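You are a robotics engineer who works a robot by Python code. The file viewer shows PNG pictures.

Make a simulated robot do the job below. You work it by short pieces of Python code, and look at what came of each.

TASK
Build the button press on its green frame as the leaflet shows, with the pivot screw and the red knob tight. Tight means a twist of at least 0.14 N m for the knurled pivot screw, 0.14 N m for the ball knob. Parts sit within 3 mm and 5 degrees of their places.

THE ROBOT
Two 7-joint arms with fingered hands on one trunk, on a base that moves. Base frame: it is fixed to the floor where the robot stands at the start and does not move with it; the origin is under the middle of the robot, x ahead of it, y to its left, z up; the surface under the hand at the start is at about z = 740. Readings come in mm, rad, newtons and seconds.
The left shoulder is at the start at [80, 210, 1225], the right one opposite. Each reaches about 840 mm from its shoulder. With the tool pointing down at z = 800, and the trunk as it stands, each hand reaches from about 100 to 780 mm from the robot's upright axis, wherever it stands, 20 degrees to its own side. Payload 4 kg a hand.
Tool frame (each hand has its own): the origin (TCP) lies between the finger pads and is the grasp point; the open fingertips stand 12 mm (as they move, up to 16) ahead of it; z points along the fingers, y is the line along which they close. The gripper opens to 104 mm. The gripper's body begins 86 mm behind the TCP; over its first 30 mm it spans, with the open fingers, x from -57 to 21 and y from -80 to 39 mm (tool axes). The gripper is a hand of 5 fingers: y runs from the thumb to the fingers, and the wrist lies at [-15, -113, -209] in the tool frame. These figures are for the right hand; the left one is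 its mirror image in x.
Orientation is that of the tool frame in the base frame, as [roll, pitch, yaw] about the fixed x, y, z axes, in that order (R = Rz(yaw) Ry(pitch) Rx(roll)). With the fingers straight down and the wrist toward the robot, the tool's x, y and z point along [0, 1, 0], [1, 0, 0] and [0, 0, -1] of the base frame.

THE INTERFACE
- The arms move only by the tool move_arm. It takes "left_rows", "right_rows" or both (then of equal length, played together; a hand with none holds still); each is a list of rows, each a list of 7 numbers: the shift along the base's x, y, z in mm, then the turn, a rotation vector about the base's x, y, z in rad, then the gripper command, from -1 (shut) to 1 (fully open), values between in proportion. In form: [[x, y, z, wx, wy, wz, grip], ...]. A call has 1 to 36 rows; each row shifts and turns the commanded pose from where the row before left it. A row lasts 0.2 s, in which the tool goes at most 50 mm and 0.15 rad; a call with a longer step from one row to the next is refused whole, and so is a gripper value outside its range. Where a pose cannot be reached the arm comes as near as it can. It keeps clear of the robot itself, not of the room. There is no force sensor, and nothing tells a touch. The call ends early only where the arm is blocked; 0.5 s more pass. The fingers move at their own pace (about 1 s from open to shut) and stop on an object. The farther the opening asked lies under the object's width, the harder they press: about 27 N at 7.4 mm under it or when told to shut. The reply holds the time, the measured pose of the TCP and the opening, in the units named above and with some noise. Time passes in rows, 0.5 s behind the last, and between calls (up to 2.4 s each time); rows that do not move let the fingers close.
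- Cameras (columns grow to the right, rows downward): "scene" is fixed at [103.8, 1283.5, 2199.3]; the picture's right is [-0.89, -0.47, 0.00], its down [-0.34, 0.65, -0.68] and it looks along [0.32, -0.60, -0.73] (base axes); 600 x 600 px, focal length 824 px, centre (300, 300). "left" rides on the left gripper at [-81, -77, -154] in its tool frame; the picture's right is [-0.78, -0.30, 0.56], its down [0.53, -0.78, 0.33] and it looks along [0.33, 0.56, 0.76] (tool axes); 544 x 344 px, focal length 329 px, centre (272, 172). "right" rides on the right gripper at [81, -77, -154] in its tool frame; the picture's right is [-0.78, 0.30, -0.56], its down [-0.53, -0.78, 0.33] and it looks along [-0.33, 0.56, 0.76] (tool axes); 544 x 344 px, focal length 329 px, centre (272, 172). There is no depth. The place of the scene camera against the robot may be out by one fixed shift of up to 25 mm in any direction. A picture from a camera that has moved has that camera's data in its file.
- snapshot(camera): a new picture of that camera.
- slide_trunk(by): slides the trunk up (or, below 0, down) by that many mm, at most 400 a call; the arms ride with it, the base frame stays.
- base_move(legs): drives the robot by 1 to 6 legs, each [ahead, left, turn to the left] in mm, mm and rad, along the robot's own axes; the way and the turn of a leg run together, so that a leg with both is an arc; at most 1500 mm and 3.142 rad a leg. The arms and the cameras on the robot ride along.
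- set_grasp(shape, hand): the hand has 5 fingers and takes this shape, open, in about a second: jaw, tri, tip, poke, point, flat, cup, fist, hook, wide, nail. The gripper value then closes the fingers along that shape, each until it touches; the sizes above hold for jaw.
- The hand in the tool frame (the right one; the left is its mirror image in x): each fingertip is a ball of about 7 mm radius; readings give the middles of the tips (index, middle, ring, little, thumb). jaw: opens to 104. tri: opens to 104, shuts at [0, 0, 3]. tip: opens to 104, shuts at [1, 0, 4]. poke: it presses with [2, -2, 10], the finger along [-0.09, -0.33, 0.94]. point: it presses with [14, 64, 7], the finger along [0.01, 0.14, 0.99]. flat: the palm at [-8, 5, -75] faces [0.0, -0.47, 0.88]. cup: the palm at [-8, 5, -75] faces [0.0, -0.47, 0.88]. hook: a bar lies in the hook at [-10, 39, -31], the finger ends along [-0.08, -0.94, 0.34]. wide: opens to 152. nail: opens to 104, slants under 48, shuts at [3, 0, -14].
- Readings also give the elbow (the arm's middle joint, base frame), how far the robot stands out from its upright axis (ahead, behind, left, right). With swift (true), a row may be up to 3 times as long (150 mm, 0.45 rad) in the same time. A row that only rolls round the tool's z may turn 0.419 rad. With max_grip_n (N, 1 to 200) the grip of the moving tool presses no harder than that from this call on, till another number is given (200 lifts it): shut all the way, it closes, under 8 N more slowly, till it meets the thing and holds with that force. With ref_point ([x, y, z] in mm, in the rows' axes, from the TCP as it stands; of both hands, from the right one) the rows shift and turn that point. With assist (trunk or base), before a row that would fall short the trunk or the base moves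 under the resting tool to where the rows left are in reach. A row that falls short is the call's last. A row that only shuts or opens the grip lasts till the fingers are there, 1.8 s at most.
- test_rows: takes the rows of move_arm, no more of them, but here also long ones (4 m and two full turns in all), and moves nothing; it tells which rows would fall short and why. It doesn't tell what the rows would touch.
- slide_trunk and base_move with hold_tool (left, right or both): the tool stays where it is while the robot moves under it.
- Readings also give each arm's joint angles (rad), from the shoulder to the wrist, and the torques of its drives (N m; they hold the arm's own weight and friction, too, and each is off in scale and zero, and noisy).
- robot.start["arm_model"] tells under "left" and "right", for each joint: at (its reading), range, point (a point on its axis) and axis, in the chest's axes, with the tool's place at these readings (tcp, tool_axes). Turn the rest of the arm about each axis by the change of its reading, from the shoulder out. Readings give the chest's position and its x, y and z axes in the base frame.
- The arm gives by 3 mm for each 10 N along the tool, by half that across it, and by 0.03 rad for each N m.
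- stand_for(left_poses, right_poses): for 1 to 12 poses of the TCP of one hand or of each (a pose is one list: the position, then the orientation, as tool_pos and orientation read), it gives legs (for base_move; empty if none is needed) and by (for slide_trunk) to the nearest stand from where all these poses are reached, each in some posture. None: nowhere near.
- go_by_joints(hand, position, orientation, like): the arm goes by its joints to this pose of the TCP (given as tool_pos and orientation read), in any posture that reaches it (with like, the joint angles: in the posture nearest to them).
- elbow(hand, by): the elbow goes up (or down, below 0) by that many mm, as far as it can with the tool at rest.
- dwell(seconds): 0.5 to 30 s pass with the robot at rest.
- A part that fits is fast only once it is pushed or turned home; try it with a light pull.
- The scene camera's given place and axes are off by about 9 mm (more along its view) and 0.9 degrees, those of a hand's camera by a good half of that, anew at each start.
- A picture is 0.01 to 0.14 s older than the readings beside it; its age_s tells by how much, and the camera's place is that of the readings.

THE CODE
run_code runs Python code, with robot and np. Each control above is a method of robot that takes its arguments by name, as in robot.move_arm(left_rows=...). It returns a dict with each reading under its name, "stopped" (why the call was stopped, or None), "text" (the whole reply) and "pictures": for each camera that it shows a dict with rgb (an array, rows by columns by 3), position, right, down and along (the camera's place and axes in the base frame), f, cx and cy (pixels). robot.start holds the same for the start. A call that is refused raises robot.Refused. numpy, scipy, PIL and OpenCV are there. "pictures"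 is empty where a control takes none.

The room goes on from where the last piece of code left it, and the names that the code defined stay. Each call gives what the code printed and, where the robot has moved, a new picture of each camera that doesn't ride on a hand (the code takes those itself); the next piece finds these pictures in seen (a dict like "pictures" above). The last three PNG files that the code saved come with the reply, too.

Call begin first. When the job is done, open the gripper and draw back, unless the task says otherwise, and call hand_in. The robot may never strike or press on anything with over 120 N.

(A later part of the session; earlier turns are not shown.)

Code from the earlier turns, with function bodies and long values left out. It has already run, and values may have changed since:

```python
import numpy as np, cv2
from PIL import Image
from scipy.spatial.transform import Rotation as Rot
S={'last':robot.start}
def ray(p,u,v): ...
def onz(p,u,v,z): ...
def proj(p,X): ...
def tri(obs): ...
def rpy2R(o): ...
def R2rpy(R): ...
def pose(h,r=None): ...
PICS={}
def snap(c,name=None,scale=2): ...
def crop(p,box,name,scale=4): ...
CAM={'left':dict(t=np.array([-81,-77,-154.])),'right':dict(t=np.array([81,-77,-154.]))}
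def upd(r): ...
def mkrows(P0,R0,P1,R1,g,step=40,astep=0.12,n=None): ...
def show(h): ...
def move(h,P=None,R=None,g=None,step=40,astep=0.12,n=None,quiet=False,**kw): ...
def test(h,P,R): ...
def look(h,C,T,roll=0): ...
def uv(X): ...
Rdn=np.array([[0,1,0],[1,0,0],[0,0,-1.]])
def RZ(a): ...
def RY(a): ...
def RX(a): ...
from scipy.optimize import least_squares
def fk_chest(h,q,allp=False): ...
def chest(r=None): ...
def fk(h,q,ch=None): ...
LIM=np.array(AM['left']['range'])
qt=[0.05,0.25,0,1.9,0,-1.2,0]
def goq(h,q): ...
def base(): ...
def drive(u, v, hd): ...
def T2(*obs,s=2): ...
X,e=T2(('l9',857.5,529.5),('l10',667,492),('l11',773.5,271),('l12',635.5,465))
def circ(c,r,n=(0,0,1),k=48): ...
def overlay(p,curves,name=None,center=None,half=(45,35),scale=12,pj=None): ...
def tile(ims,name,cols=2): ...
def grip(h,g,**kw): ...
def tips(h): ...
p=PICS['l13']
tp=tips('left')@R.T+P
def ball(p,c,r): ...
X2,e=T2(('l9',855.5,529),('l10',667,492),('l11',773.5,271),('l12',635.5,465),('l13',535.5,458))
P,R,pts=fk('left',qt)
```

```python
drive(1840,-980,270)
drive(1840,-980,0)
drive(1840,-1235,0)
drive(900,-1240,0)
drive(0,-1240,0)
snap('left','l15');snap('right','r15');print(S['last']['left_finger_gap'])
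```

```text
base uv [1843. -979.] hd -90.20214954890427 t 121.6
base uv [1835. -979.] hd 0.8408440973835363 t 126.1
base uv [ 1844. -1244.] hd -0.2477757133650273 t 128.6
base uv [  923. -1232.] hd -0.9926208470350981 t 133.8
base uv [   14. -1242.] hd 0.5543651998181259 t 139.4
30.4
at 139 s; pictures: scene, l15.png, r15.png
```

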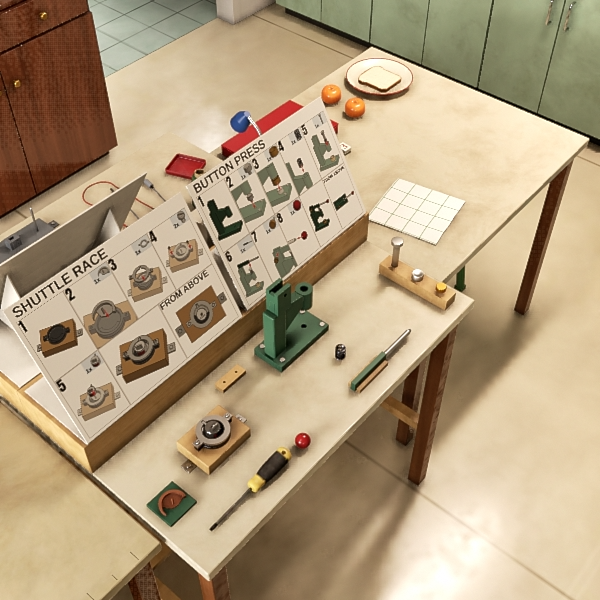

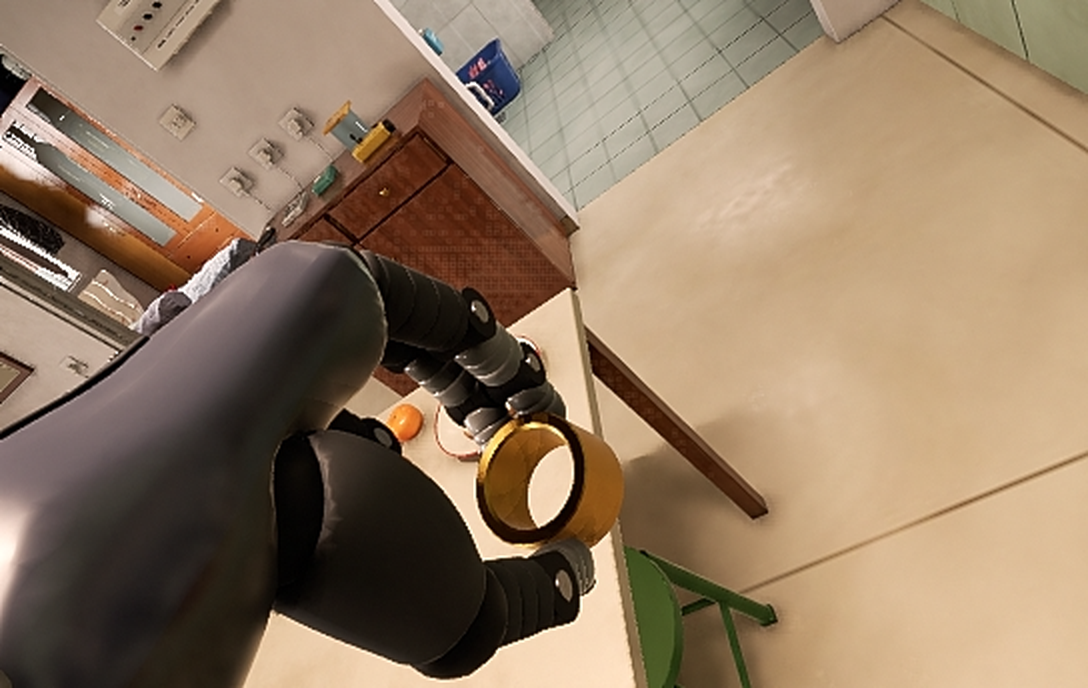

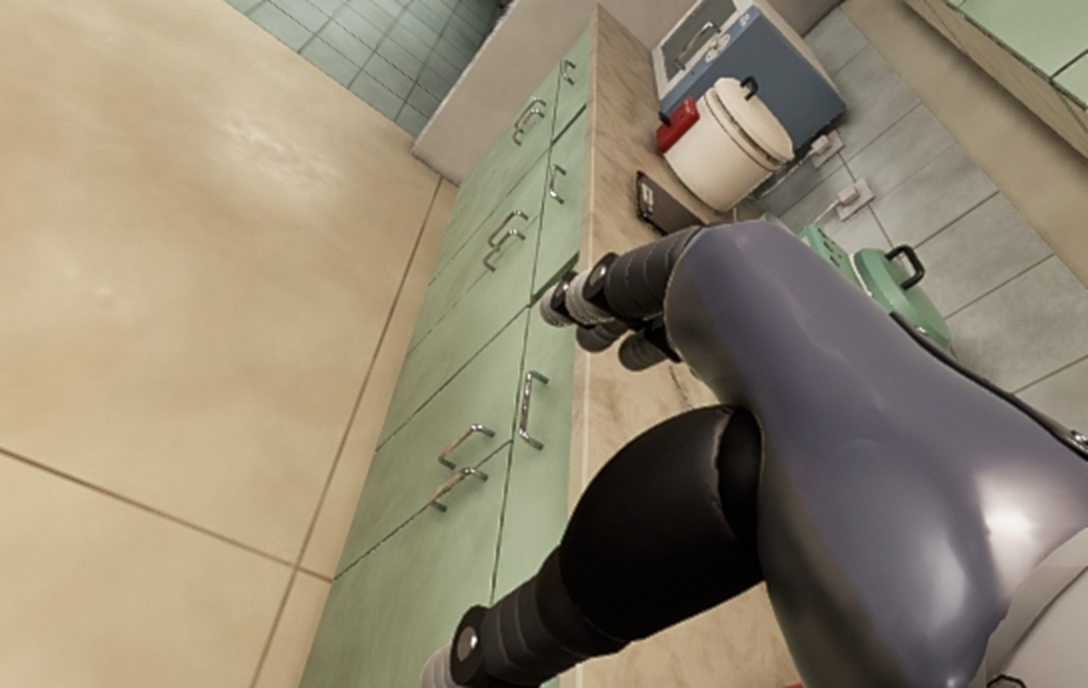

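```python
drive(0,-400,0)
drive(0,330,0)
drive(0,330,0)
print(S['last']['text'])
snap('left','l15');snap('right','r15');
```

```text
base uv [  10. -414.] hd -0.820733508495851 t 144.6
base uv [  0. 320.] hd 0.03870318420038458 t 149.4
base uv [ -3. 333.] hd 0.2105905227396317 t 150.7
time: 150.7
left_tool_pos: [645.3, 419.9, 1171.0]
left_orientation: [2.839, -0.001, 1.407]
left_finger_gap: 30.4
left_shape: tri
left_fingertips: [[-7.4, 22.4, 3.9], [8.5, 20.4, 2.4], [25.2, -3.9, -64.4], [37.3, -5.8, -71.3], [-0.1, -23.6, 2.9]]
left_joint angles: [0.038, 0.239, 0.003, 1.923, -0.009, -1.213, 0.005]
left_joint torques: [0.0, 8.26, 0.5, 5.68, -0.05, 1.14, 0.15]
left_elbow: [238.8, 503.1, 1154.7]
right_tool_pos: [554.6, -7.1, 1172.2]
right_orientation: [2.838, 0.004, 1.309]
right_finger_gap: 103.6
right_shape: jaw
right_fingertips: [[6.0, 58.4, 3.5], [-11.8, 58.6, 4.1], [-28.1, 59.1, 0.4], [-42.8, 56.6, -18.6], [-0.1, -59.8, 1.6]]
right_joint angles: [0.037, 0.246, 0.021, 1.911, 0.002, -1.208, -0.01]
right_joint torques: [-0.21, 8.03, -0.26, 6.2, -0.07, 1.08, 0.03]
right_elbow: [149.7, 89.1, 1156.3]
trunk travel left (down, up): [-827.0, 13.0]
robot x, y, heading: [68.2, 326.1, -0.211]
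stands out: [615.0, 270.0, 279.0, 281.0]
chest position: [70.7, 323.1, 1452.2]
chest axes: [[0.9772, -0.2121, -0.0022], [0.2121, 0.9772, -0.0008], [0.0023, 0.0003, 1.0]]
at 151 s; pictures: scene, l15.png, r15.png
```

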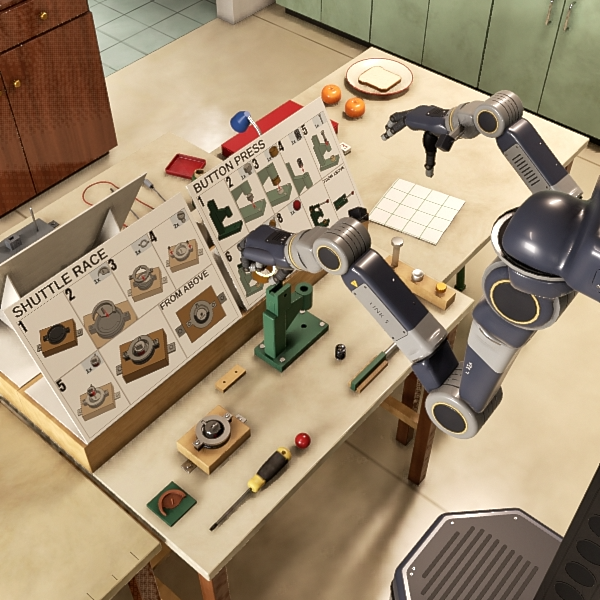

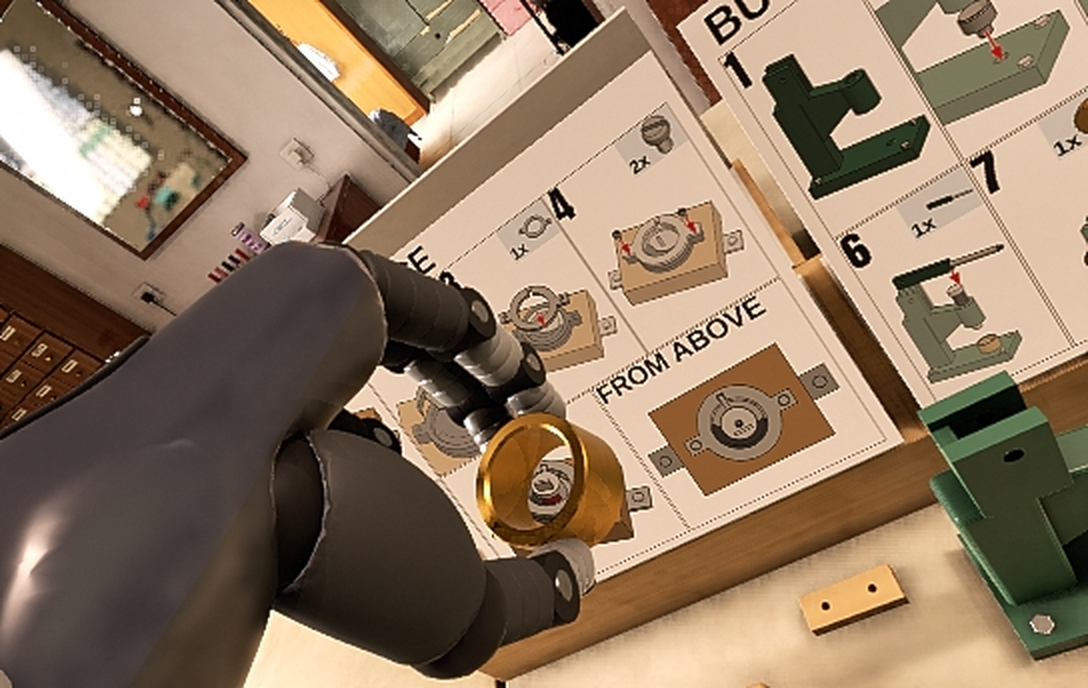

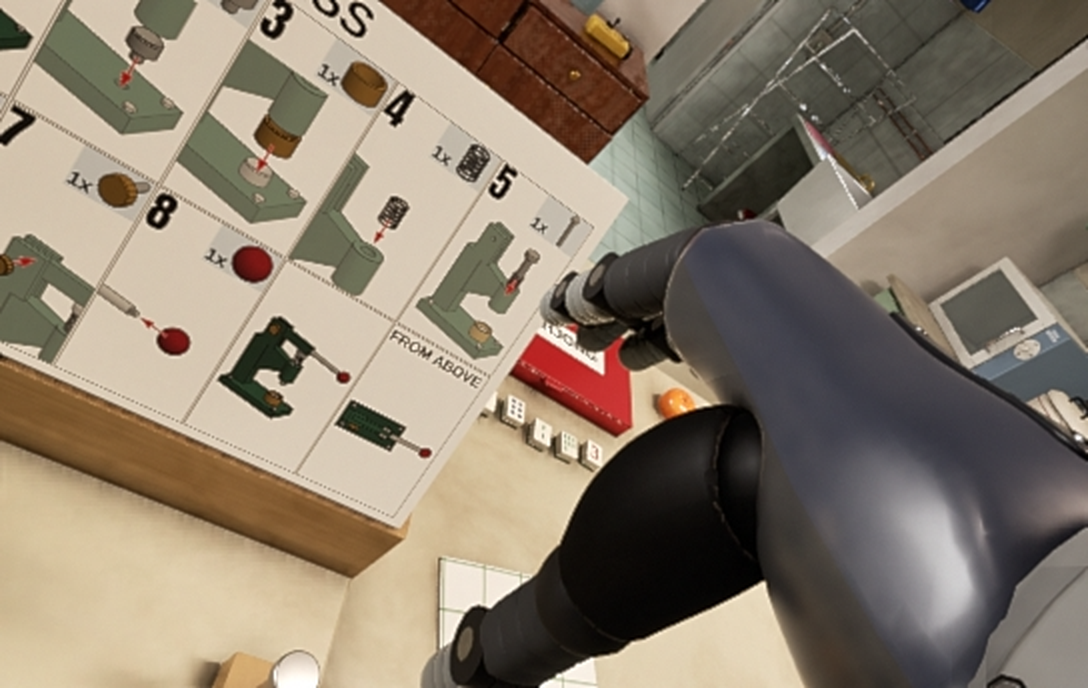

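```python
W=RZ(-12.3)
def w(*a):return W@np.array(a if len(a)==3 else a[0],float)
def iw(X):return np.array(X,float)@W
def ik(h,P,R,q0=None,ch=None,reg=0.02):
    q0=np.array(S['last'][h+'_joint angles'] if q0 is None else q0,float)
    q0=np.clip(q0,LIM[:,0]+0.031,LIM[:,1]-0.031)
    def f(q):
        P1,R1,_=fk(h,q,ch)
        return np.r_[(P1-P)/100,Rot.from_matrix(R1@R.T).as_rotvec(),reg*0.1*(q-q0)]
    s=least_squares(f,q0,bounds=(LIM[:,0]+0.03,LIM[:,1]-0.03),max_nfev=60)
    r=f(s.x);return s.x,np.linalg.norm(r[:3])*100,np.linalg.norm(r[3:6])
def seg(a,b,ra,rb,n):
    return [np.r_[np.array(a)*(1-t)+np.array(b)*t,ra*(1-t)+rb*t] for t in np.linspace(0,1,n)]
def handsph(h,gap=60):
    y=gap/2+7;s=[]
    for x in (9,-9):
        s+=seg([x,y,3],[x,y+12,-20],7,8,3)+seg([x,y+12,-20],[x,max(y+14,45),-50],8,10,3)+seg([x,max(y+14,45),-50],[x,25,-92],10,13,4)
    s+=seg([0,-y,3],[0,-y-16,-25],7.5,10,3)+seg([0,-y-16,-25],[0,max(-y-18,-56),-60],10,14,3)+seg([0,max(-y-18,-56),-60],[0,-52,-110],14,22,4)
    for x in (-28,-45):s+=seg([x,20,-92],[x,22,-55],12,10,3)+seg([x,22,-55],[x+3,-8,-55],10,8,3)
    for x in (3,-17,-37):s+=seg([x,15,-100],[x*0.6-6,-50,-150],20,25,4)
    s+=seg([-15,-60,-145],[-15,-113,-209],35,48,4)
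    s+=seg([81,-77,-154],[70,-90,-175],24,22,2)+seg([70,-90,-175],[0,-85,-175],12,12,4)
    s=np.array(s)
    if h=='left':s[:,0]*=-1
    return s
BOX={'table':([350,20,0],[1370,1000,776]),'riser':([700,20,0],[1030,900,850]),
     'frame':([540,310,776],[630,485,1000]),'rack':([385,30,776],[580,125,905]),'clutter':([370,150,776],[640,900,825])}
def dist_env(C,skip=()):
    C=iw(C);out={}
    for n,(lo,hi) in BOX.items():
        if n in skip:continue
        lo=np.array(lo);hi=np.array(hi);d=np.maximum(lo-C,C-hi)
        out[n]=np.linalg.norm(np.maximum(d,0),axis=1)+np.minimum(d.max(1),0)
    n=np.array([-260,0,125.]);n/=np.linalg.norm(n)
    out['leaf']=np.maximum((C-[705,0,850])@n,C[:,2]-1140)
    return out
def clear(h,P,R,gap=60,skip=(),q=None):
    s=handsph(h,gap);C=s[:,:3]@R.T+P;r=s[:,3]
    if q is not None:
        _,_,pts=fk(h,q);e=np.array(seg(pts[3],pts[5],58,48,6));C=np.r_[C,e[:,:3]];r=np.r_[r,e[:,3]]
    d={k:(v-r).min() for k,v in dist_env(C,skip).items()}
    k=min(d,key=d.get);return round(float(d[k]),1),k
def interp(P0,R0,P1,R1,n=8):
    wv=Rot.from_matrix(R1@R0.T).as_rotvec()
    return [(P0+(P1-P0)*t,Rot.from_rotvec(wv*t).as_matrix()@R0) for t in np.linspace(0,1,n+1)[1:]]
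def pathclear(h,P,R,gap=60,skip=(),start=None):
    P0,R0=start or pose(h);return min(clear(h,p,r,gap,skip) for p,r in interp(P0,R0,np.array(P,float),R))
for n in ['l9','l10','l11','l12','l13','l14','l15','r15']:
    p=PICS[n];P,R=p['tool'];print(n,R.T@(p['position']-P),Rot.from_matrix(R.T@np.stack([p['right'],p['down'],p['along']],1)).as_rotvec())
move('left',w(470,560,1170),W@RY(-10)@Rdn)
move('right',w(470,100,1170),W@RY(-10)@Rdn)
upd(robot.slide_trunk(by=-100));show('left');show('right');print(chest())
```

```text
l9 [ -80.803  -77.457 -152.246] [-0.673 -0.672 -2.506]
l10 [ -81.359  -79.639 -152.827] [-0.672 -0.668 -2.507]
l11 [ -81.951  -79.583 -154.079] [-0.674 -0.674 -2.508]
l12 [ -82.985  -78.605 -152.804] [-0.675 -0.676 -2.505]
l13 [ -80.718  -77.545 -152.465] [-0.671 -0.673 -2.507]
l14 [ -81.322  -78.126 -155.822] [-0.673 -0.671 -2.508]
l15 [ -81.716  -77.259 -154.735] [-0.675 -0.67  -2.507]
r15 [  80.583  -77.933 -154.277] [-0.673  0.674  2.509]
left pos [577.2, 445.6, 1170.0] ori [2.969, -0.001, 1.361] gap 30.4 q [0.096, 0.15, 0.04, 2.108, 0.093, -1.442, -0.108] t 151.7
  err [-1.308 -1.421  0.   ] [0.001 0.002 0.005]
right pos [478.3, 4.8, 1169.5] ori [2.96, 0.0, 1.354] gap 103.6 q [0.077, 0.129, 0.044, 2.115, 0.084, -1.421, -0.096] t 152.5
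  err [-2.214  7.22  -0.5  ] [-0.002 -0.007 -0.002]
left pos [577.5, 445.9, 1071.4] ori [2.971, 0.001, 1.359] gap 30.4 q [0.091, 0.15, 0.047, 2.108, 0.093, -1.445, -0.108] t 154.2
right pos [479.6, 4.1, 1069.9] ori [2.964, -0.002, 1.355] gap 103.6 q [0.079, 0.134, 0.044, 2.119, 0.084, -1.431, -0.098] t 154.2
(array([  70.4,  323.1, 1351.8]), array([[ 0.977,  0.212,  0.002],
       [-0.212,  0.977, -0.   ],
       [-0.002, -0.   ,  1.   ]]))
at 154 s; pictures: scene
```

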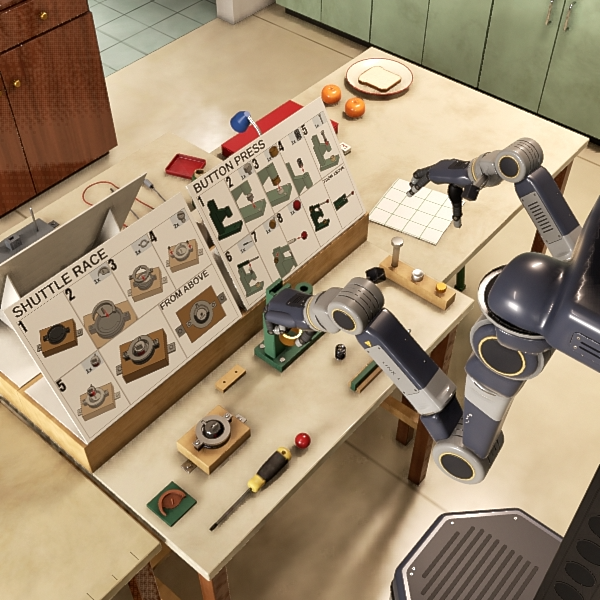

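```python
def lookpx(h,C,T,px,roll=0):
    # tool pose with camera at C such that T shows at pixel px
    a=np.array(T,float)-C;a/=np.linalg.norm(a)
    rt=np.cross(a,[0,0,1.]);rt/=np.linalg.norm(rt);dn=np.cross(a,rt)
    Rc=np.stack([rt,dn,a],1)@Rot.from_euler('z',roll).as_matrix()
    d=np.array([(px[0]-272)/329.4,(px[1]-172)/329.4,1]);d/=np.linalg.norm(d)
    ax=np.cross(d,[0,0,1.]);ang=np.arcsin(np.linalg.norm(ax))
    Rc=Rc@Rot.from_rotvec(ax/np.linalg.norm(ax)*ang).as_matrix()
    R=Rc@CAM[h]['R'].T
    return np.array(C,float)-R@CAM[h]['t'],R
CAM['left']['t']=np.array([-81,-77.5,-154.]);CAM['right']['t']=np.array([81,-77.5,-154.])
def margin(q):return np.minimum(q-LIM[:,0],LIM[:,1]-q).min()
def otherdist(h,P,R,q):
    o='left' if h=='right' else 'right';Po,Ro=pose(o)
    def al(hh,P,R,q):
        s=handsph(hh,100);C=s[:,:3]@R.T+P;_,_,pts=fk(hh,q);e=np.array(seg(pts[3],pts[5],58,48,6)+seg(pts[1],pts[3],60,58,6));return np.r_[C,e[:,:3]],np.r_[s[:,3],e[:,3]]
    A,ra=al(h,P,R,q);B,rb=al(o,Po,Ro,S['last'][o+'_joint angles'])
    return (np.linalg.norm(A[:,None]-B[None],axis=2)-ra[:,None]-rb[None]).min()
def sampleviews(h,T,N,azr,seed,elr=(15,65),dr=(260,380),gap=104):
    rng=np.random.default_rng(seed);out=[]
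    for i in range(N):
        az=np.radians(rng.uniform(*azr));el=np.radians(rng.uniform(*elr));d=rng.uniform(*dr);roll=rng.uniform(-1,1)
        C=T+W@(d*np.array([-np.cos(el)*np.cos(az),np.cos(el)*np.sin(az),np.sin(el)]))
        px=(rng.uniform(110,190),rng.uniform(120,200))
        if h=='left':px=(544-px[0],px[1])
        P,R=lookpx(h,C,T,px,roll)
        if clear(h,P,R,gap)[0]<35:continue
        q,e1,e2=ik(h,P,R)
        if e1>1 or e2>0.01 or margin(q)<0.2 or clear(h,P,R,gap,q=q)[0]<35 or otherdist(h,P,R,q)<50:continue
        out.append((P,R,q,np.degrees(az),np.degrees(el),d,roll))
    return out
Tf=w(586,385,870)
vs=sampleviews('right',Tf,160,(-80,10),1)
print(len(vs))
for i,v in enumerate(vs):print(i,np.round(v[3:],1),iw(v[0]).round(),v[2].round(2))
```

```text
32
0 [-26.6  28.  360.8   0. ] [456. 248. 929.] [ 0.14 -0.31 -0.15  1.61  1.5  -0.35 -1.09]
1 [-66.7  56.  342.    0.6] [572. 229. 974.] [-0.03  0.5   0.14  1.27  0.53 -1.29 -0.09]
2 [-60.6  47.  356.6   0.9] [504. 211. 948.] [ 0.02  0.2   0.14  1.52  0.57 -1.24  0.3 ]
3 [ -5.2  18.1 359.1  -0.7] [417. 285. 934.] [-0.61 -0.34 -0.16  1.6  -1.76 -0.69  1.77]
4 [  9.9  28.1 361.9   0.2] [399. 372. 916.] [-0.6   0.04 -0.64  1.3  -1.28 -1.41  2.54]
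5 [-21.9  62.3 301.9   0.5] [472. 293. 952.] [-0.34  0.21 -0.12  1.67 -0.21 -1.42  1.2 ]
6 [-55.1  42.5 326.9  -0. ] [563. 233. 946.] [ 0.02  0.36  0.16  1.23  0.88 -1.11 -0.74]
7 [  7.   37.9 360.5  -0.9] [ 449.  328. 1009.] [-0.43  0.04 -0.45  1.8  -0.88 -1.15  0.73]
8 [-60.8  53.9 293.3   0.8] [526. 262. 920.] [-0.1   0.34  0.11  1.31  0.48 -1.2   0.3 ]
9 [-65.5  37.1 312.7   0.3] [581. 232. 914.] [ 0.02  0.52  0.31  0.85  1.   -1.17 -0.89]
10 [-61.6  32.7 325.2  -0.1] [594. 228. 945.] [-0.01  0.52  0.42  0.87  1.15 -1.23 -1.36]
11 [-37.1  47.  306.1   1. ] [462. 294. 912.] [-0.04 -0.07 -0.23  1.66  0.11 -0.84  1.19]
12 [-43.9  32.6 376.9  -0.7] [515. 200. 972.] [ 0.12  0.13  0.09  1.58  0.93 -1.12 -1.2 ]
13 [-18.7  37.  310.    0.4] [460. 290. 901.] [ 0.27 -0.26 -0.59  1.59 -0.66 -0.39  1.47]
14 [-15.6  42.8 310.8   0.8] [441. 350. 908.] [-0.07 -0.14 -0.56  1.6  -0.63 -0.72  2.09]
15 [ -0.1  60.3 368.5  -0.8] [ 507.  306. 1051.] [-0.34  0.45 -0.22  1.71 -0.22 -1.52  0.26]
16 [-46.7  31.3 346.   -0.4] [531. 227. 944.] [ 0.05  0.19  0.17  1.33  1.15 -1.07 -1.2 ]
17 [-50.6  62.2 375.9   1. ] [ 496.  239. 1014.] [-0.19  0.28  0.04  1.78  0.07 -1.51  0.89]
18 [-14.7  39.2 354.5  -0.3] [453. 274. 963.] [-0.03 -0.22 -0.33  1.86 -0.25 -0.63  0.48]
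19 [ -2.   60.7 335.8   1. ] [457. 370. 976.] [-0.68  0.28 -0.21  1.57 -0.55 -1.59  2.36]
20 [  0.5  28.6 378.4  -0.2] [385. 312. 935.] [-0.44 -0.29 -0.46  1.7  -1.32 -0.97  1.8 ]
21 [ -2.5  61.1 372.2   0.2] [ 429.  326. 1014.] [-0.49  0.25 -0.2   1.84 -0.35 -1.69  1.33]
22 [-70.8  41.2 362.7  -0.1] [611. 190. 970.] [ 0.11  0.69  0.21  0.88  0.84 -1.35 -1.12]
23 [-37.2  29.8 329.5  -0.3] [520. 227. 934.] [ 0.08 -0.03  0.01  1.47  1.22 -0.63 -1.1 ]
24 [ -8.1  59.6 377.4  -0.3] [ 462.  281. 1034.] [-0.34  0.29 -0.19  1.87 -0.28 -1.59  0.65]
25 [-41.1  59.3 360.3   0.9] [482. 267. 993.] [-0.18  0.14 -0.05  1.81  0.07 -1.31  1.01]
26 [-59.5  53.6 344.6   0.7] [541. 226. 967.] [-0.04  0.3   0.11  1.48  0.47 -1.19  0.22]
27 [ -6.1  26.8 356.1   0.3] [405. 327. 899.] [-0.26 -0.3  -0.47  1.49 -1.61 -0.67  2.56]
28 [ -4.5  52.1 376.5  -1. ] [ 489.  299. 1049.] [-0.3   0.31 -0.27  1.84 -0.24 -1.4   0.04]
29 [-79.5  40.6 347.2   0.5] [595. 221. 941.] [ 0.09  0.81  0.44  0.49  0.78 -1.38 -0.84]
30 [-47.2  40.8 353.    0.6] [476. 242. 932.] [ 0.07  0.02  0.05  1.55  0.82 -1.    0.  ]
31 [-58.6  46.9 323.3   0.1] [567. 224. 944.] [ 0.02  0.42  0.12  1.23  0.69 -1.16 -0.52]
at 154 s; pictures: none, as the robot has not moved
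```

```python
def snap(c,name=None,scale=2,save=True):
    p=robot.snapshot(camera=c)['pictures'][c]
    if c!='scene':
        p['tool']=pose(c);p['q']=np.array(S['last'][c+'_joint angles']);p['chest']=chest();p['hand']=c;p['tips']=tips(c)
    if name:
        PICS[name]=p
        if save:
            h,w_=p['rgb'].shape[:2]
            Image.fromarray(p['rgb']).resize((int(w_*scale),int(h*scale)),Image.LANCZOS).save(name+'.png')
    return p
def dwell(t=0.5):return upd(robot.dwell(seconds=t))
def safemove(h,P,R,gap=104,minc=25,skip=(),**kw):
    c=pathclear(h,P,R,gap,skip)
    if c[0]<minc:print('path too close',c);return False
    t=test(h,P,R)
    if not t.startswith('every'):print(t.split('\n')[0]);return False
    move(h,P,R,**kw);return True
CAL={'right':[],'left':[]}
for i in [17,24,15,7,18,13,11,8,9,10,22,16,23,12,30,25]:
    P,R=vs[i][:2]
    if safemove('right',P,R,quiet=True):
        dwell();n='cr%d'%i;snap('right',n,save=False);CAL['right'].append(n)
        P1,R1=pose('right');print(i,P1-P,S['last']['right_joint angles'])
tile([PICS[n]['rgb'] for n in CAL['right']],'c1',3)
```

```text
17 [-1.637  1.287  0.288] [-0.166, 0.274, 0.014, 1.791, 0.07, -1.515, 0.894]
24 [-1.229  0.14  -1.618] [-0.305, 0.283, -0.216, 1.885, -0.265, -1.593, 0.653]
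15 [ 1.488 -1.068  3.17 ] [-0.281, 0.456, -0.281, 1.723, -0.201, -1.524, 0.272]
7 [ 2.196 -0.734 -4.694] [-0.414, 0.037, -0.464, 1.789, -0.878, -1.145, 0.733]
18 [-1.308  1.16   3.622] [-0.225, -0.216, -0.169, 1.88, -0.276, -0.639, 0.56]
13 [-0.873 -0.817 -0.792] [0.063, -0.237, -0.445, 1.595, -0.717, -0.417, 1.58]
11 [-0.768 -0.337 -0.806] [-0.002, -0.08, -0.258, 1.658, 0.126, -0.84, 1.166]
8 [ 0.472  1.145 -0.842] [0.113, 0.333, -0.183, 1.316, 0.55, -1.169, 0.37]
9 [ 1.704 -1.938 -0.712] [0.229, 0.496, -0.094, 0.86, 1.206, -1.066, -0.841]
10 [0.722 0.578 0.271] [0.232, 0.492, -0.044, 0.874, 1.388, -1.127, -1.312]
22 [-0.903 -1.941 -0.65 ] [0.298, 0.681, -0.176, 0.892, 1.07, -1.262, -1.051]
16 [-1.406  0.675 -0.567] [0.284, 0.176, -0.117, 1.351, 1.187, -1.026, -1.168]
23 [-0.036  0.343  1.084] [0.229, -0.035, -0.136, 1.485, 1.213, -0.639, -1.093]
12 [-0.321  0.631  0.919] [0.279, 0.12, -0.098, 1.597, 0.935, -1.1, -1.176]
30 [0.962 2.011 1.52 ] [0.211, 0.01, -0.094, 1.557, 0.827, -0.993, -0.005]
25 [ 0.11  -1.92  -0.108] [0.012, 0.133, -0.255, 1.824, 0.086, -1.306, 1.04]
at 186 s; pictures: scene
```

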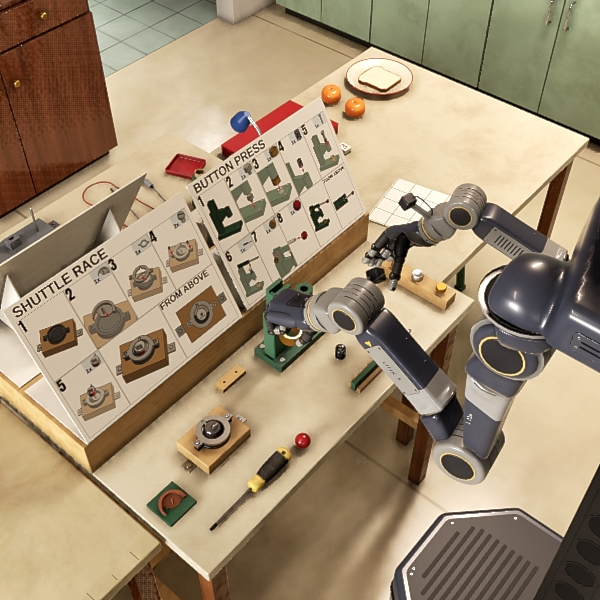

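View /workdir/runs/start0/c1.png

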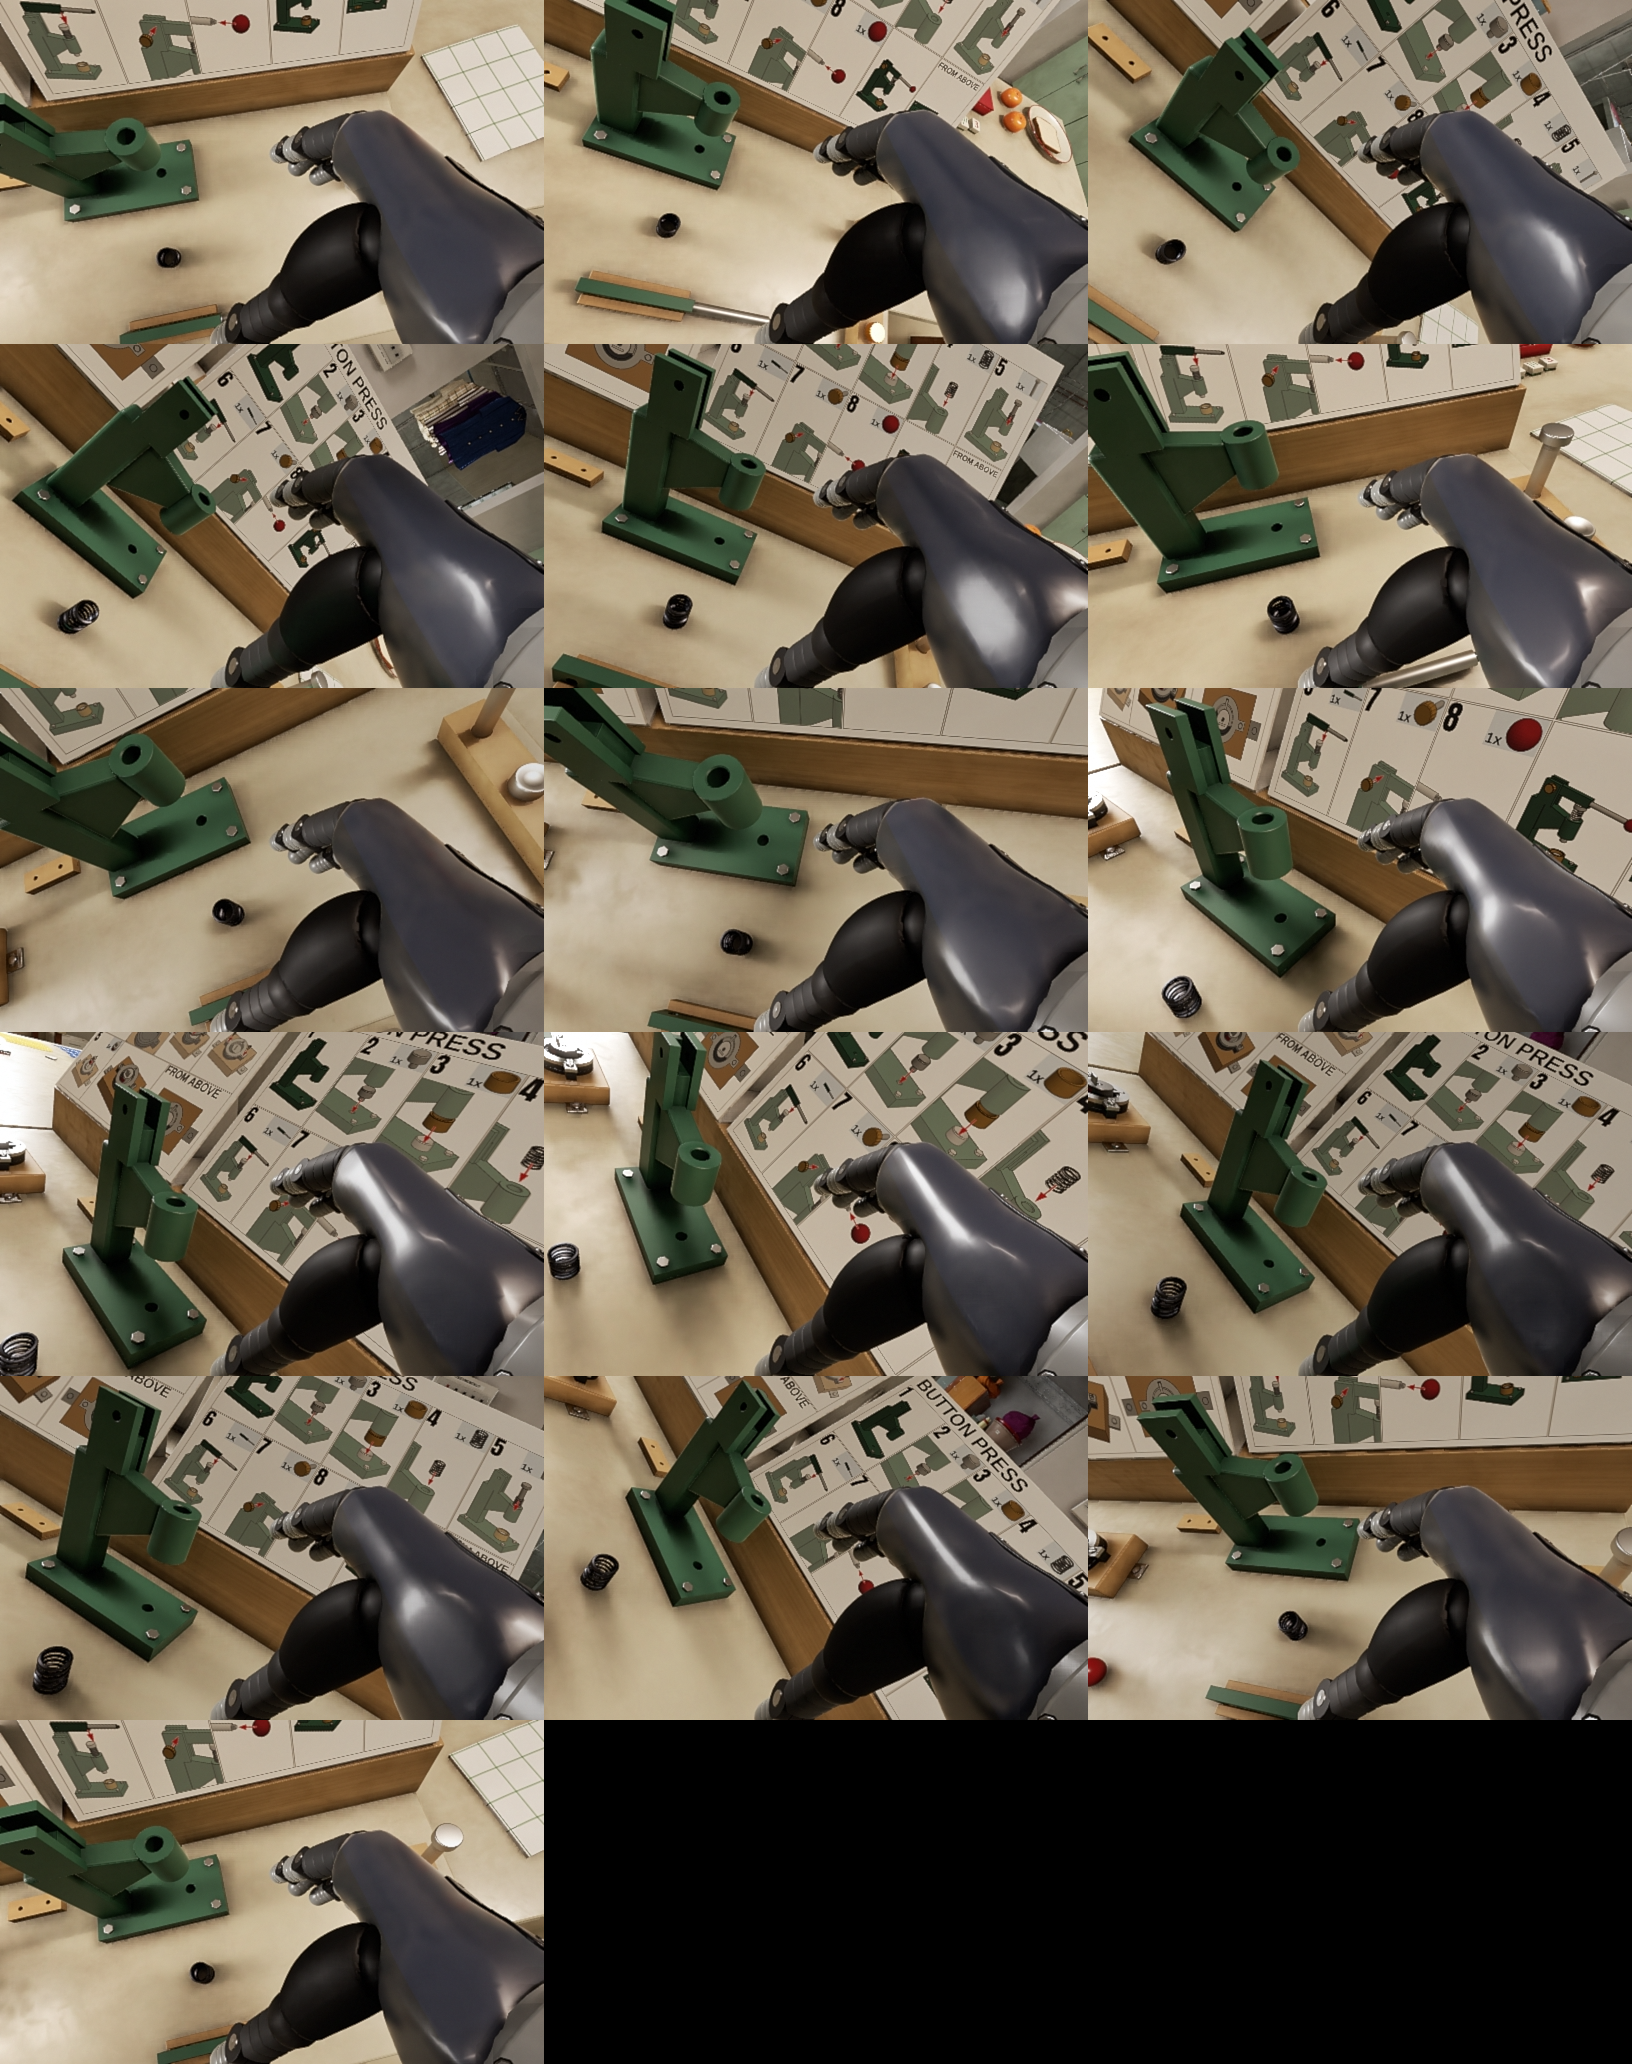

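```python
safemove('right',w(470,60,1050),W@RY(-10)@Rdn)
vl=sampleviews('left',w(586,400,870),260,(-30,70),2,gap=40)
print(len(vl))
for i,v in enumerate(vl):print(i,np.round(v[3:],1),iw(v[0]).round(),v[2].round(2))
```

```text
0.17 -0.2  -0.11  1.83  0.19 -0.73  0.54]
20 [ 51.4  60.9 358.   -0.3] [ 530.  550. 1000.] [ 0.17  0.5   0.16  1.45  0.41 -1.58 -0.21]
21 [-24.4  38.6 362.1   0.5] [434. 401. 991.] [-0.38 -0.1  -0.43  1.81 -1.09 -1.24  1.31]
22 [ 35.9  26.2 356.4  -0.3] [455. 538. 896.] [ 0.34 -0.02  0.26  1.29  1.34 -1.13 -0.91]
23 [  0.4  33.3 334.4  -0.7] [411. 439. 898.] [-0.27 -0.37 -0.31  1.62 -1.3  -0.83  2.7 ]
24 [ 57.5  25.1 356.5   0.2] [550. 578. 930.] [ 0.39  0.66  0.52  0.57  0.98 -1.6  -1.64]
25 [ 44.8  59.  370.5  -0.5] [ 519.  547. 1010.] [ 0.15  0.3   0.19  1.67  0.43 -1.4   0.05]
26 [ -9.6  26.1 356.6   0.9] [426. 436. 964.] [-0.2  -0.39 -0.28  1.87 -1.12 -0.55  0.83]
27 [-28.7  60.4 288.4  -0.7] [468. 353. 932.] [-0.61  0.3  -0.13  1.45 -0.53 -1.66  2.44]
28 [ 22.3  31.2 380.   -0.4] [415. 512. 928.] [ 0.5  -0.4  -0.03  1.7   1.3  -0.72 -0.65]
29 [ 58.2  36.9 334.9  -0.5] [533. 571. 912.] [ 0.28  0.42  0.39  1.01  0.89 -1.35 -0.7 ]
30 [-10.7  56.5 304.7  -0.5] [446. 432. 946.] [-0.3   0.03 -0.31  1.75 -0.66 -1.47  1.87]
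31 [ 58.4  45.5 371.9   0.2] [554. 561. 988.] [ 0.31  0.65  0.22  1.02  0.81 -1.63 -1.12]
32 [-25.6  50.4 352.2   0.1] [432. 417. 997.] [-0.41  0.07 -0.4   1.79 -0.91 -1.63  1.62]
33 [  2.1  29.4 343.1   0.9] [456. 486. 990.] [ 0.04 -0.39 -0.17  1.93 -0.23 -0.27 -0.19]
34 [ 37.3  28.8 371.    0.2] [482. 591. 937.] [ 0.33  0.04  0.31  1.46  1.18 -1.15 -1.17]
35 [-15.7  37.8 369.2  -0.8] [373. 359. 923.] [ 0.21 -0.17 -1.16  1.61 -1.05 -1.46  2.72]
36 [ 27.3  36.5 310.2  -0.7] [463. 478. 896.] [ 0.25 -0.22 -0.03  1.54  1.   -0.59 -0.  ]
37 [ 48.2  39.3 362.2   0.4] [547. 568. 986.] [ 0.28  0.4   0.29  1.29  0.97 -1.42 -1.23]
38 [ 35.6  25.1 372.3   0.6] [489. 583. 959.] [ 0.33  0.03  0.31  1.48  1.3  -1.19 -1.58]
39 [ -8.9  27.9 351.7  -0.3] [399. 442. 917.] [-0.32 -0.35 -0.39  1.54 -1.61 -1.06  2.58]
40 [ 21.5  18.3 376.8   0.4] [424. 551. 907.] [ 0.68 -0.31 -0.03  1.52  1.57 -0.93 -1.65]
41 [ 39.3  19.8 372.7   0.5] [486. 564. 938.] [ 0.29  0.18  0.45  1.16  1.39 -1.46 -1.71]
42 [ 56.4  38.4 357.4  -0.8] [504. 559. 933.] [ 0.27  0.29  0.39  1.2   0.95 -1.38 -0.35]
43 [ -8.9  20.6 370.    0.8] [398. 453. 968.] [-0.45 -0.48 -0.21  1.76 -1.79 -0.8   1.64]
44 [-11.9  25.2 371.5   0.3] [386. 427. 927.] [-0.44 -0.43 -0.29  1.72 -1.49 -0.88  1.92]
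45 [-11.3  37.4 362.6   0.3] [402. 439. 958.] [-0.15 -0.36 -0.39  1.94 -0.94 -0.92  1.27]
46 [  0.4  39.7 354.4   0.2] [430. 461. 958.] [ 0.23 -0.39 -0.33  1.95 -0.18 -0.56  0.45]
47 [ 24.1  49.  339.6  -0.7] [466. 477. 956.] [ 0.2  -0.2  -0.09  1.83  0.4  -0.77  0.6 ]
48 [-15.4  43.5 323.4  -0.4] [419. 401. 923.] [-0.29 -0.12 -0.48  1.69 -0.91 -1.3   2.16]
49 [ 25.4  34.6 325.7   0.3] [485. 544. 930.] [ 0.19 -0.11  0.14  1.65  0.87 -0.78 -0.78]
50 [-19.7  35.8 331.1   0.1] [440. 417. 949.] [-0.37 -0.17 -0.4   1.63 -1.31 -1.15  1.97]
51 [ -4.9  30.  331.8   0.1] [418. 468. 918.] [-0.34 -0.4  -0.17  1.7  -1.4  -0.74  2.02]
52 [ -4.1  61.2 365.2  -0.1] [ 458.  451. 1017.] [-0.18  0.07 -0.16  1.99 -0.34 -1.43  1.05]
53 [ 40.1  49.7 348.3   0.2] [541. 546. 994.] [ 0.21  0.3   0.17  1.54  0.72 -1.26 -0.69]
54 [ -2.3  48.3 333.8  -0.8] [414. 412. 937.] [-0.07 -0.22 -0.51  1.85 -0.71 -1.18  2.12]
55 [  7.   50.4 342.   -0.7] [437. 453. 957.] [ 0.15 -0.29 -0.42  1.93 -0.52 -0.9   1.58]
56 [-18.4  42.4 274.3  -0.5] [466. 390. 887.] [-0.35 -0.   -0.4   1.44 -0.95 -1.16  2.42]
57 [ 52.2  51.3 336.3  -0.7] [524. 539. 956.] [ 0.18  0.26  0.25  1.45  0.67 -1.27 -0.06]
58 [ 25.9  17.4 362.5   0.3] [453. 560. 911.] [ 0.61 -0.19  0.01  1.36  1.72 -0.99 -1.72]
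59 [ 36.3  35.4 363.8  -0.6] [457. 528. 933.] [ 0.34 -0.13  0.16  1.54  1.19 -0.97 -0.36]
60 [ 22.2  33.2 342.3  -0.2] [442. 518. 911.] [ 0.25 -0.3   0.06  1.68  1.01 -0.6  -0.45]
61 [ 26.5  26.1 374.1  -0.7] [413. 500. 903.] [ 0.72 -0.37 -0.13  1.49  1.52 -0.85 -0.64]
62 [-10.9  35.7 293.1  -0. ] [460. 427. 901.] [-0.21 -0.22 -0.29  1.58 -1.16 -0.73  1.96]
63 [ -3.5  61.3 329.4  -0.5] [455. 431. 975.] [-0.22  0.03 -0.22  1.88 -0.41 -1.41  1.53]
64 [-29.8  52.8 376.8   0.7] [ 440.  402. 1027.] [-0.4   0.25 -0.29  1.87 -0.59 -1.71  0.86]
65 [-13.6  34.  281.3  -0.3] [465. 431. 894.] [-0.38 -0.11 -0.32  1.39 -1.35 -1.06  2.5 ]
66 [ 11.7  44.5 370.9  -0.1] [430. 502. 977.] [ 0.22 -0.36 -0.16  2.03  0.09 -0.7   0.4 ]
67 [ 52.5  29.2 348.5  -0. ] [533. 572. 922.] [ 0.3   0.44  0.49  0.9   1.08 -1.45 -1.23]
68 [ 63.9  30.9 327.1   0.1] [595. 570. 928.] [ 0.35  0.78  0.52  0.45  0.88 -1.45 -1.57]
69 [ 30.6  36.6 301.9  -0.5] [483. 520. 892.] [ 0.21 -0.15  0.06  1.52  0.9  -0.6  -0.15]
70 [-10.4  19.  378.    0.8] [387. 444. 956.] [-0.52 -0.47 -0.23  1.74 -1.73 -0.89  1.64]
71 [  5.8  24.9 356.2   0. ] [414. 468. 908.] [-0.18 -0.49  0.02  1.63  0.3   0.17  0.31]
72 [-15.9  17.8 306.2   0.5] [437. 443. 903.] [-0.38 -0.23 -0.31  1.39 -1.74 -1.02  2.07]
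73 [-25.1  61.  327.   -0.2] [441. 406. 980.] [-0.46  0.23 -0.22  1.72 -0.6  -1.78  1.75]
74 [ -4.5  58.2 321.2  -1. ] [470. 403. 961.] [-0.33  0.04 -0.31  1.73 -0.64 -1.37  2.32]
75 [ 58.9  29.9 330.    0. ] [546. 562. 901.] [ 0.34  0.65  0.44  0.6   0.86 -1.5  -1.36]
76 [-18.3  47.7 376.8   0.9] [ 468.  428. 1051.] [-0.27  0.06 -0.3   2.   -0.62 -1.27  0.41]
77 [ 46.   23.  353.7   0.2] [502. 565. 902.] [ 0.31  0.35  0.47  0.96  1.14 -1.48 -1.44]
78 [ -4.7  38.7 294.9   0.1] [471. 470. 931.] [-0.03 -0.26 -0.29  1.7  -1.04 -0.59  1.5 ]
79 [ 28.3  47.3 377.   -0.7] [417. 511. 965.] [ 0.25 -0.22  0.03  1.96  0.46 -1.11  0.45]
80 [ -0.1  40.1 351.1  -0.6] [419. 424. 937.] [ 0.12 -0.44 -0.49  1.79 -1.08 -0.6   2.17]
81 [-20.3  42.2 274.3  -0.4] [466. 418. 901.] [-0.38  0.03 -0.41  1.4  -1.05 -1.34  2.41]
82 [ 16.8  20.7 350.7   0.9] [450. 527. 936.] [ 0.3  -0.33  0.02  1.73  1.31 -0.63 -1.73]
83 [ 54.5  25.7 358.4   0.6] [551. 588. 939.] [ 0.39  0.53  0.31  0.9   1.05 -1.54 -1.77]
84 [-29.8  30.1 372.9   0.5] [402. 373. 960.] [-0.52 -0.02 -0.56  1.58 -1.24 -1.53  1.71]
85 [ -3.8  43.5 316.8  -0.9] [444. 402. 919.] [ 0.01 -0.2  -0.64  1.63 -1.01 -1.01  2.6 ]
86 [ 15.9  45.9 378.8   0.4] [ 469.  511. 1015.] [ 0.11 -0.1   0.07  1.99  0.47 -0.99 -0.37]
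87 [ 53.8  41.9 353.9   0.5] [571. 561. 988.] [ 0.27  0.55  0.26  1.14  0.89 -1.48 -1.31]
88 [-20.4  21.  294.4   0.4] [459. 431. 918.] [-0.53 -0.13 -0.23  1.35 -1.67 -1.11  2.05]
89 [ 36.2  60.9 354.9  -0.1] [ 521.  539. 1008.] [ 0.11  0.33  0.11  1.68  0.32 -1.43 -0.08]
90 [-27.2  28.4 326.1   0.9] [449. 413. 986.] [-0.43 -0.04 -0.44  1.62 -1.35 -1.29  1.14]
91 [  6.8  45.1 377.5   0.7] [ 468.  500. 1036.] [ 0.   -0.16 -0.03  2.09  0.09 -0.88 -0.22]
92 [ -9.2  19.2 350.6   0.8] [422. 441. 953.] [ 0.53 -0.62 -0.55  1.67  0.06  0.35 -0.53]
93 [ -8.4  36.9 310.5  -0. ] [426. 457. 914.] [-0.18 -0.29 -0.33  1.73 -1.06 -0.91  1.75]
94 [-19.4  49.2 358.7  -0.7] [421. 378. 968.] [-0.45  0.09 -0.53  1.65 -0.86 -1.71  2.56]
95 [ 60.4  20.7 319.2   0.7] [590. 564. 919.] [ 0.35  0.75  0.47  0.46  0.95 -1.51 -2.13]
96 [-15.5  63.  319.2  -0.9] [472. 373. 966.] [-0.51  0.21 -0.18  1.64 -0.53 -1.6   2.35]
97 [ 25.5  18.3 346.6   0.3] [461. 537. 898.] [ 0.48 -0.15  0.06  1.34  1.63 -0.96 -1.61]
98 [ -1.6  53.6 377.7   0.2] [ 428.  453. 1006.] [-0.07 -0.07 -0.17  2.08 -0.16 -1.3   0.65]
99 [ -7.2  32.3 311.6   0.6] [450. 481. 949.] [-0.14 -0.3  -0.25  1.81 -1.05 -0.68  1.03]
100 [ -8.   59.  359.3   0.8] [ 479.  474. 1034.] [-0.14  0.3  -0.13  1.88 -0.22 -1.59  0.15]
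101 [-20.4  20.9 277.2   0.6] [458. 453. 918.] [-0.42 -0.12 -0.31  1.4  -1.57 -1.13  1.75]
102 [ 24.9  41.8 341.4   0.1] [469. 543. 949.] [ 0.17 -0.11  0.12  1.79  0.57 -0.91 -0.32]
103 [ -8.7  44.2 309.6   0.2] [463. 436. 937.] [-0.02 -0.19 -0.34  1.79 -0.6  -0.77  1.14]
104 [-16.4  49.5 296.8  -0.5] [453. 384. 916.] [-0.32 -0.01 -0.38  1.62 -0.73 -1.25  2.18]
105 [ -0.6  36.8 353.    0.5] [427. 488. 968.] [ 0.1  -0.38 -0.27  2.   -0.43 -0.64  0.39]
106 [-29.6  20.7 379.5  -0.1] [378. 352. 905.] [ 0.95 -0.34 -1.74  1.05 -1.8  -1.51  2.66]
107 [ 33.7  55.3 300.1  -0.9] [464. 483. 928.] [ 0.06  0.01  0.02  1.73  0.25 -1.19  0.82]
at 188 s; pictures: scene
```

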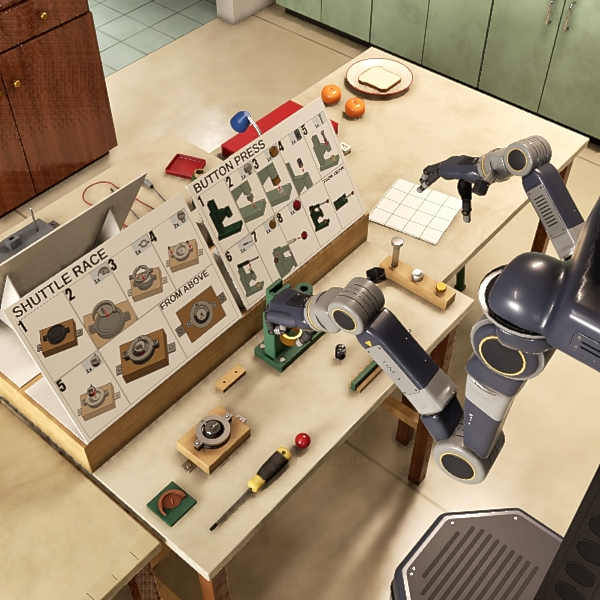

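```python
for i in [100,76,90,21,32,73,63,107,57,42,29,24,83,38,49,102,86]:
    P,R=vl[i][:2]
    if safemove('left',P,R,gap=40,minc=22,quiet=True):
        dwell();n='cl%d'%i;snap('left',n,save=False);CAL['left'].append(n)
        P1,R1=pose('left');print(i,P1-P,S['last']['left_joint angles'],S['last']['left_finger_gap'])
tile([PICS[n]['rgb'] for n in CAL['left']],'c2',3)
```

```text
100 [ 0.88 -0.17 -2.89] [-0.138, 0.281, -0.14, 1.892, -0.218, -1.574, 0.145] 28.9
76 [-2.189  0.211  1.798] [-0.286, 0.058, -0.295, 2.011, -0.625, -1.281, 0.41] 29.5
90 [ 0.52  -3.001 -0.09 ] [-0.442, -0.03, -0.454, 1.607, -1.356, -1.306, 1.154] 29.5
21 [-0.68   0.716 -0.266] [-0.394, -0.113, -0.415, 1.827, -1.091, -1.237, 1.311] 29.4
32 [ 0.657  0.526 -0.245] [-0.393, 0.077, -0.435, 1.792, -0.913, -1.653, 1.62] 29.5
73 [0.146 0.46  1.282] [-0.372, 0.229, -0.33, 1.731, -0.581, -1.799, 1.775] 29.5
63 [-0.936  1.964 -0.106] [-0.213, 0.021, -0.229, 1.887, -0.422, -1.407, 1.539] 29.5
107 [ 3.057 -1.102 -0.512] [0.047, 0.007, 0.038, 1.73, 0.251, -1.192, 0.812] 29.7
57 [ 0.644 -1.463  0.923] [0.239, 0.246, 0.164, 1.471, 0.684, -1.257, -0.033] 29.5
42 [-1.665  1.926 -2.208] [0.363, 0.265, 0.264, 1.216, 0.99, -1.36, -0.337] 29.1
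29 [-1.041 -1.798  1.788] [0.379, 0.394, 0.223, 1.044, 0.956, -1.325, -0.658] 29.1
24 [-1.85   0.688 -1.542] [0.489, 0.625, 0.236, 0.59, 1.199, -1.553, -1.602] 29.1
83 [1.619 2.21  1.868] [0.461, 0.527, 0.175, 0.911, 1.115, -1.518, -1.752] 29.1
38 [ 1.324 -0.521 -1.752] [0.37, 0.026, 0.262, 1.489, 1.304, -1.185, -1.585] 29.1
49 [-1.266 -0.635  1.301] [0.241, -0.122, 0.089, 1.674, 0.859, -0.773, -0.773] 29.1
102 [ 1.38  -0.186 -0.321] [0.244, -0.113, 0.054, 1.801, 0.571, -0.909, -0.328] 28.7
86 [ 2.475 -0.113  1.411] [0.182, -0.103, 0.002, 1.998, 0.468, -0.995, -0.37] 28.8
at 219 s; pictures: scene
```

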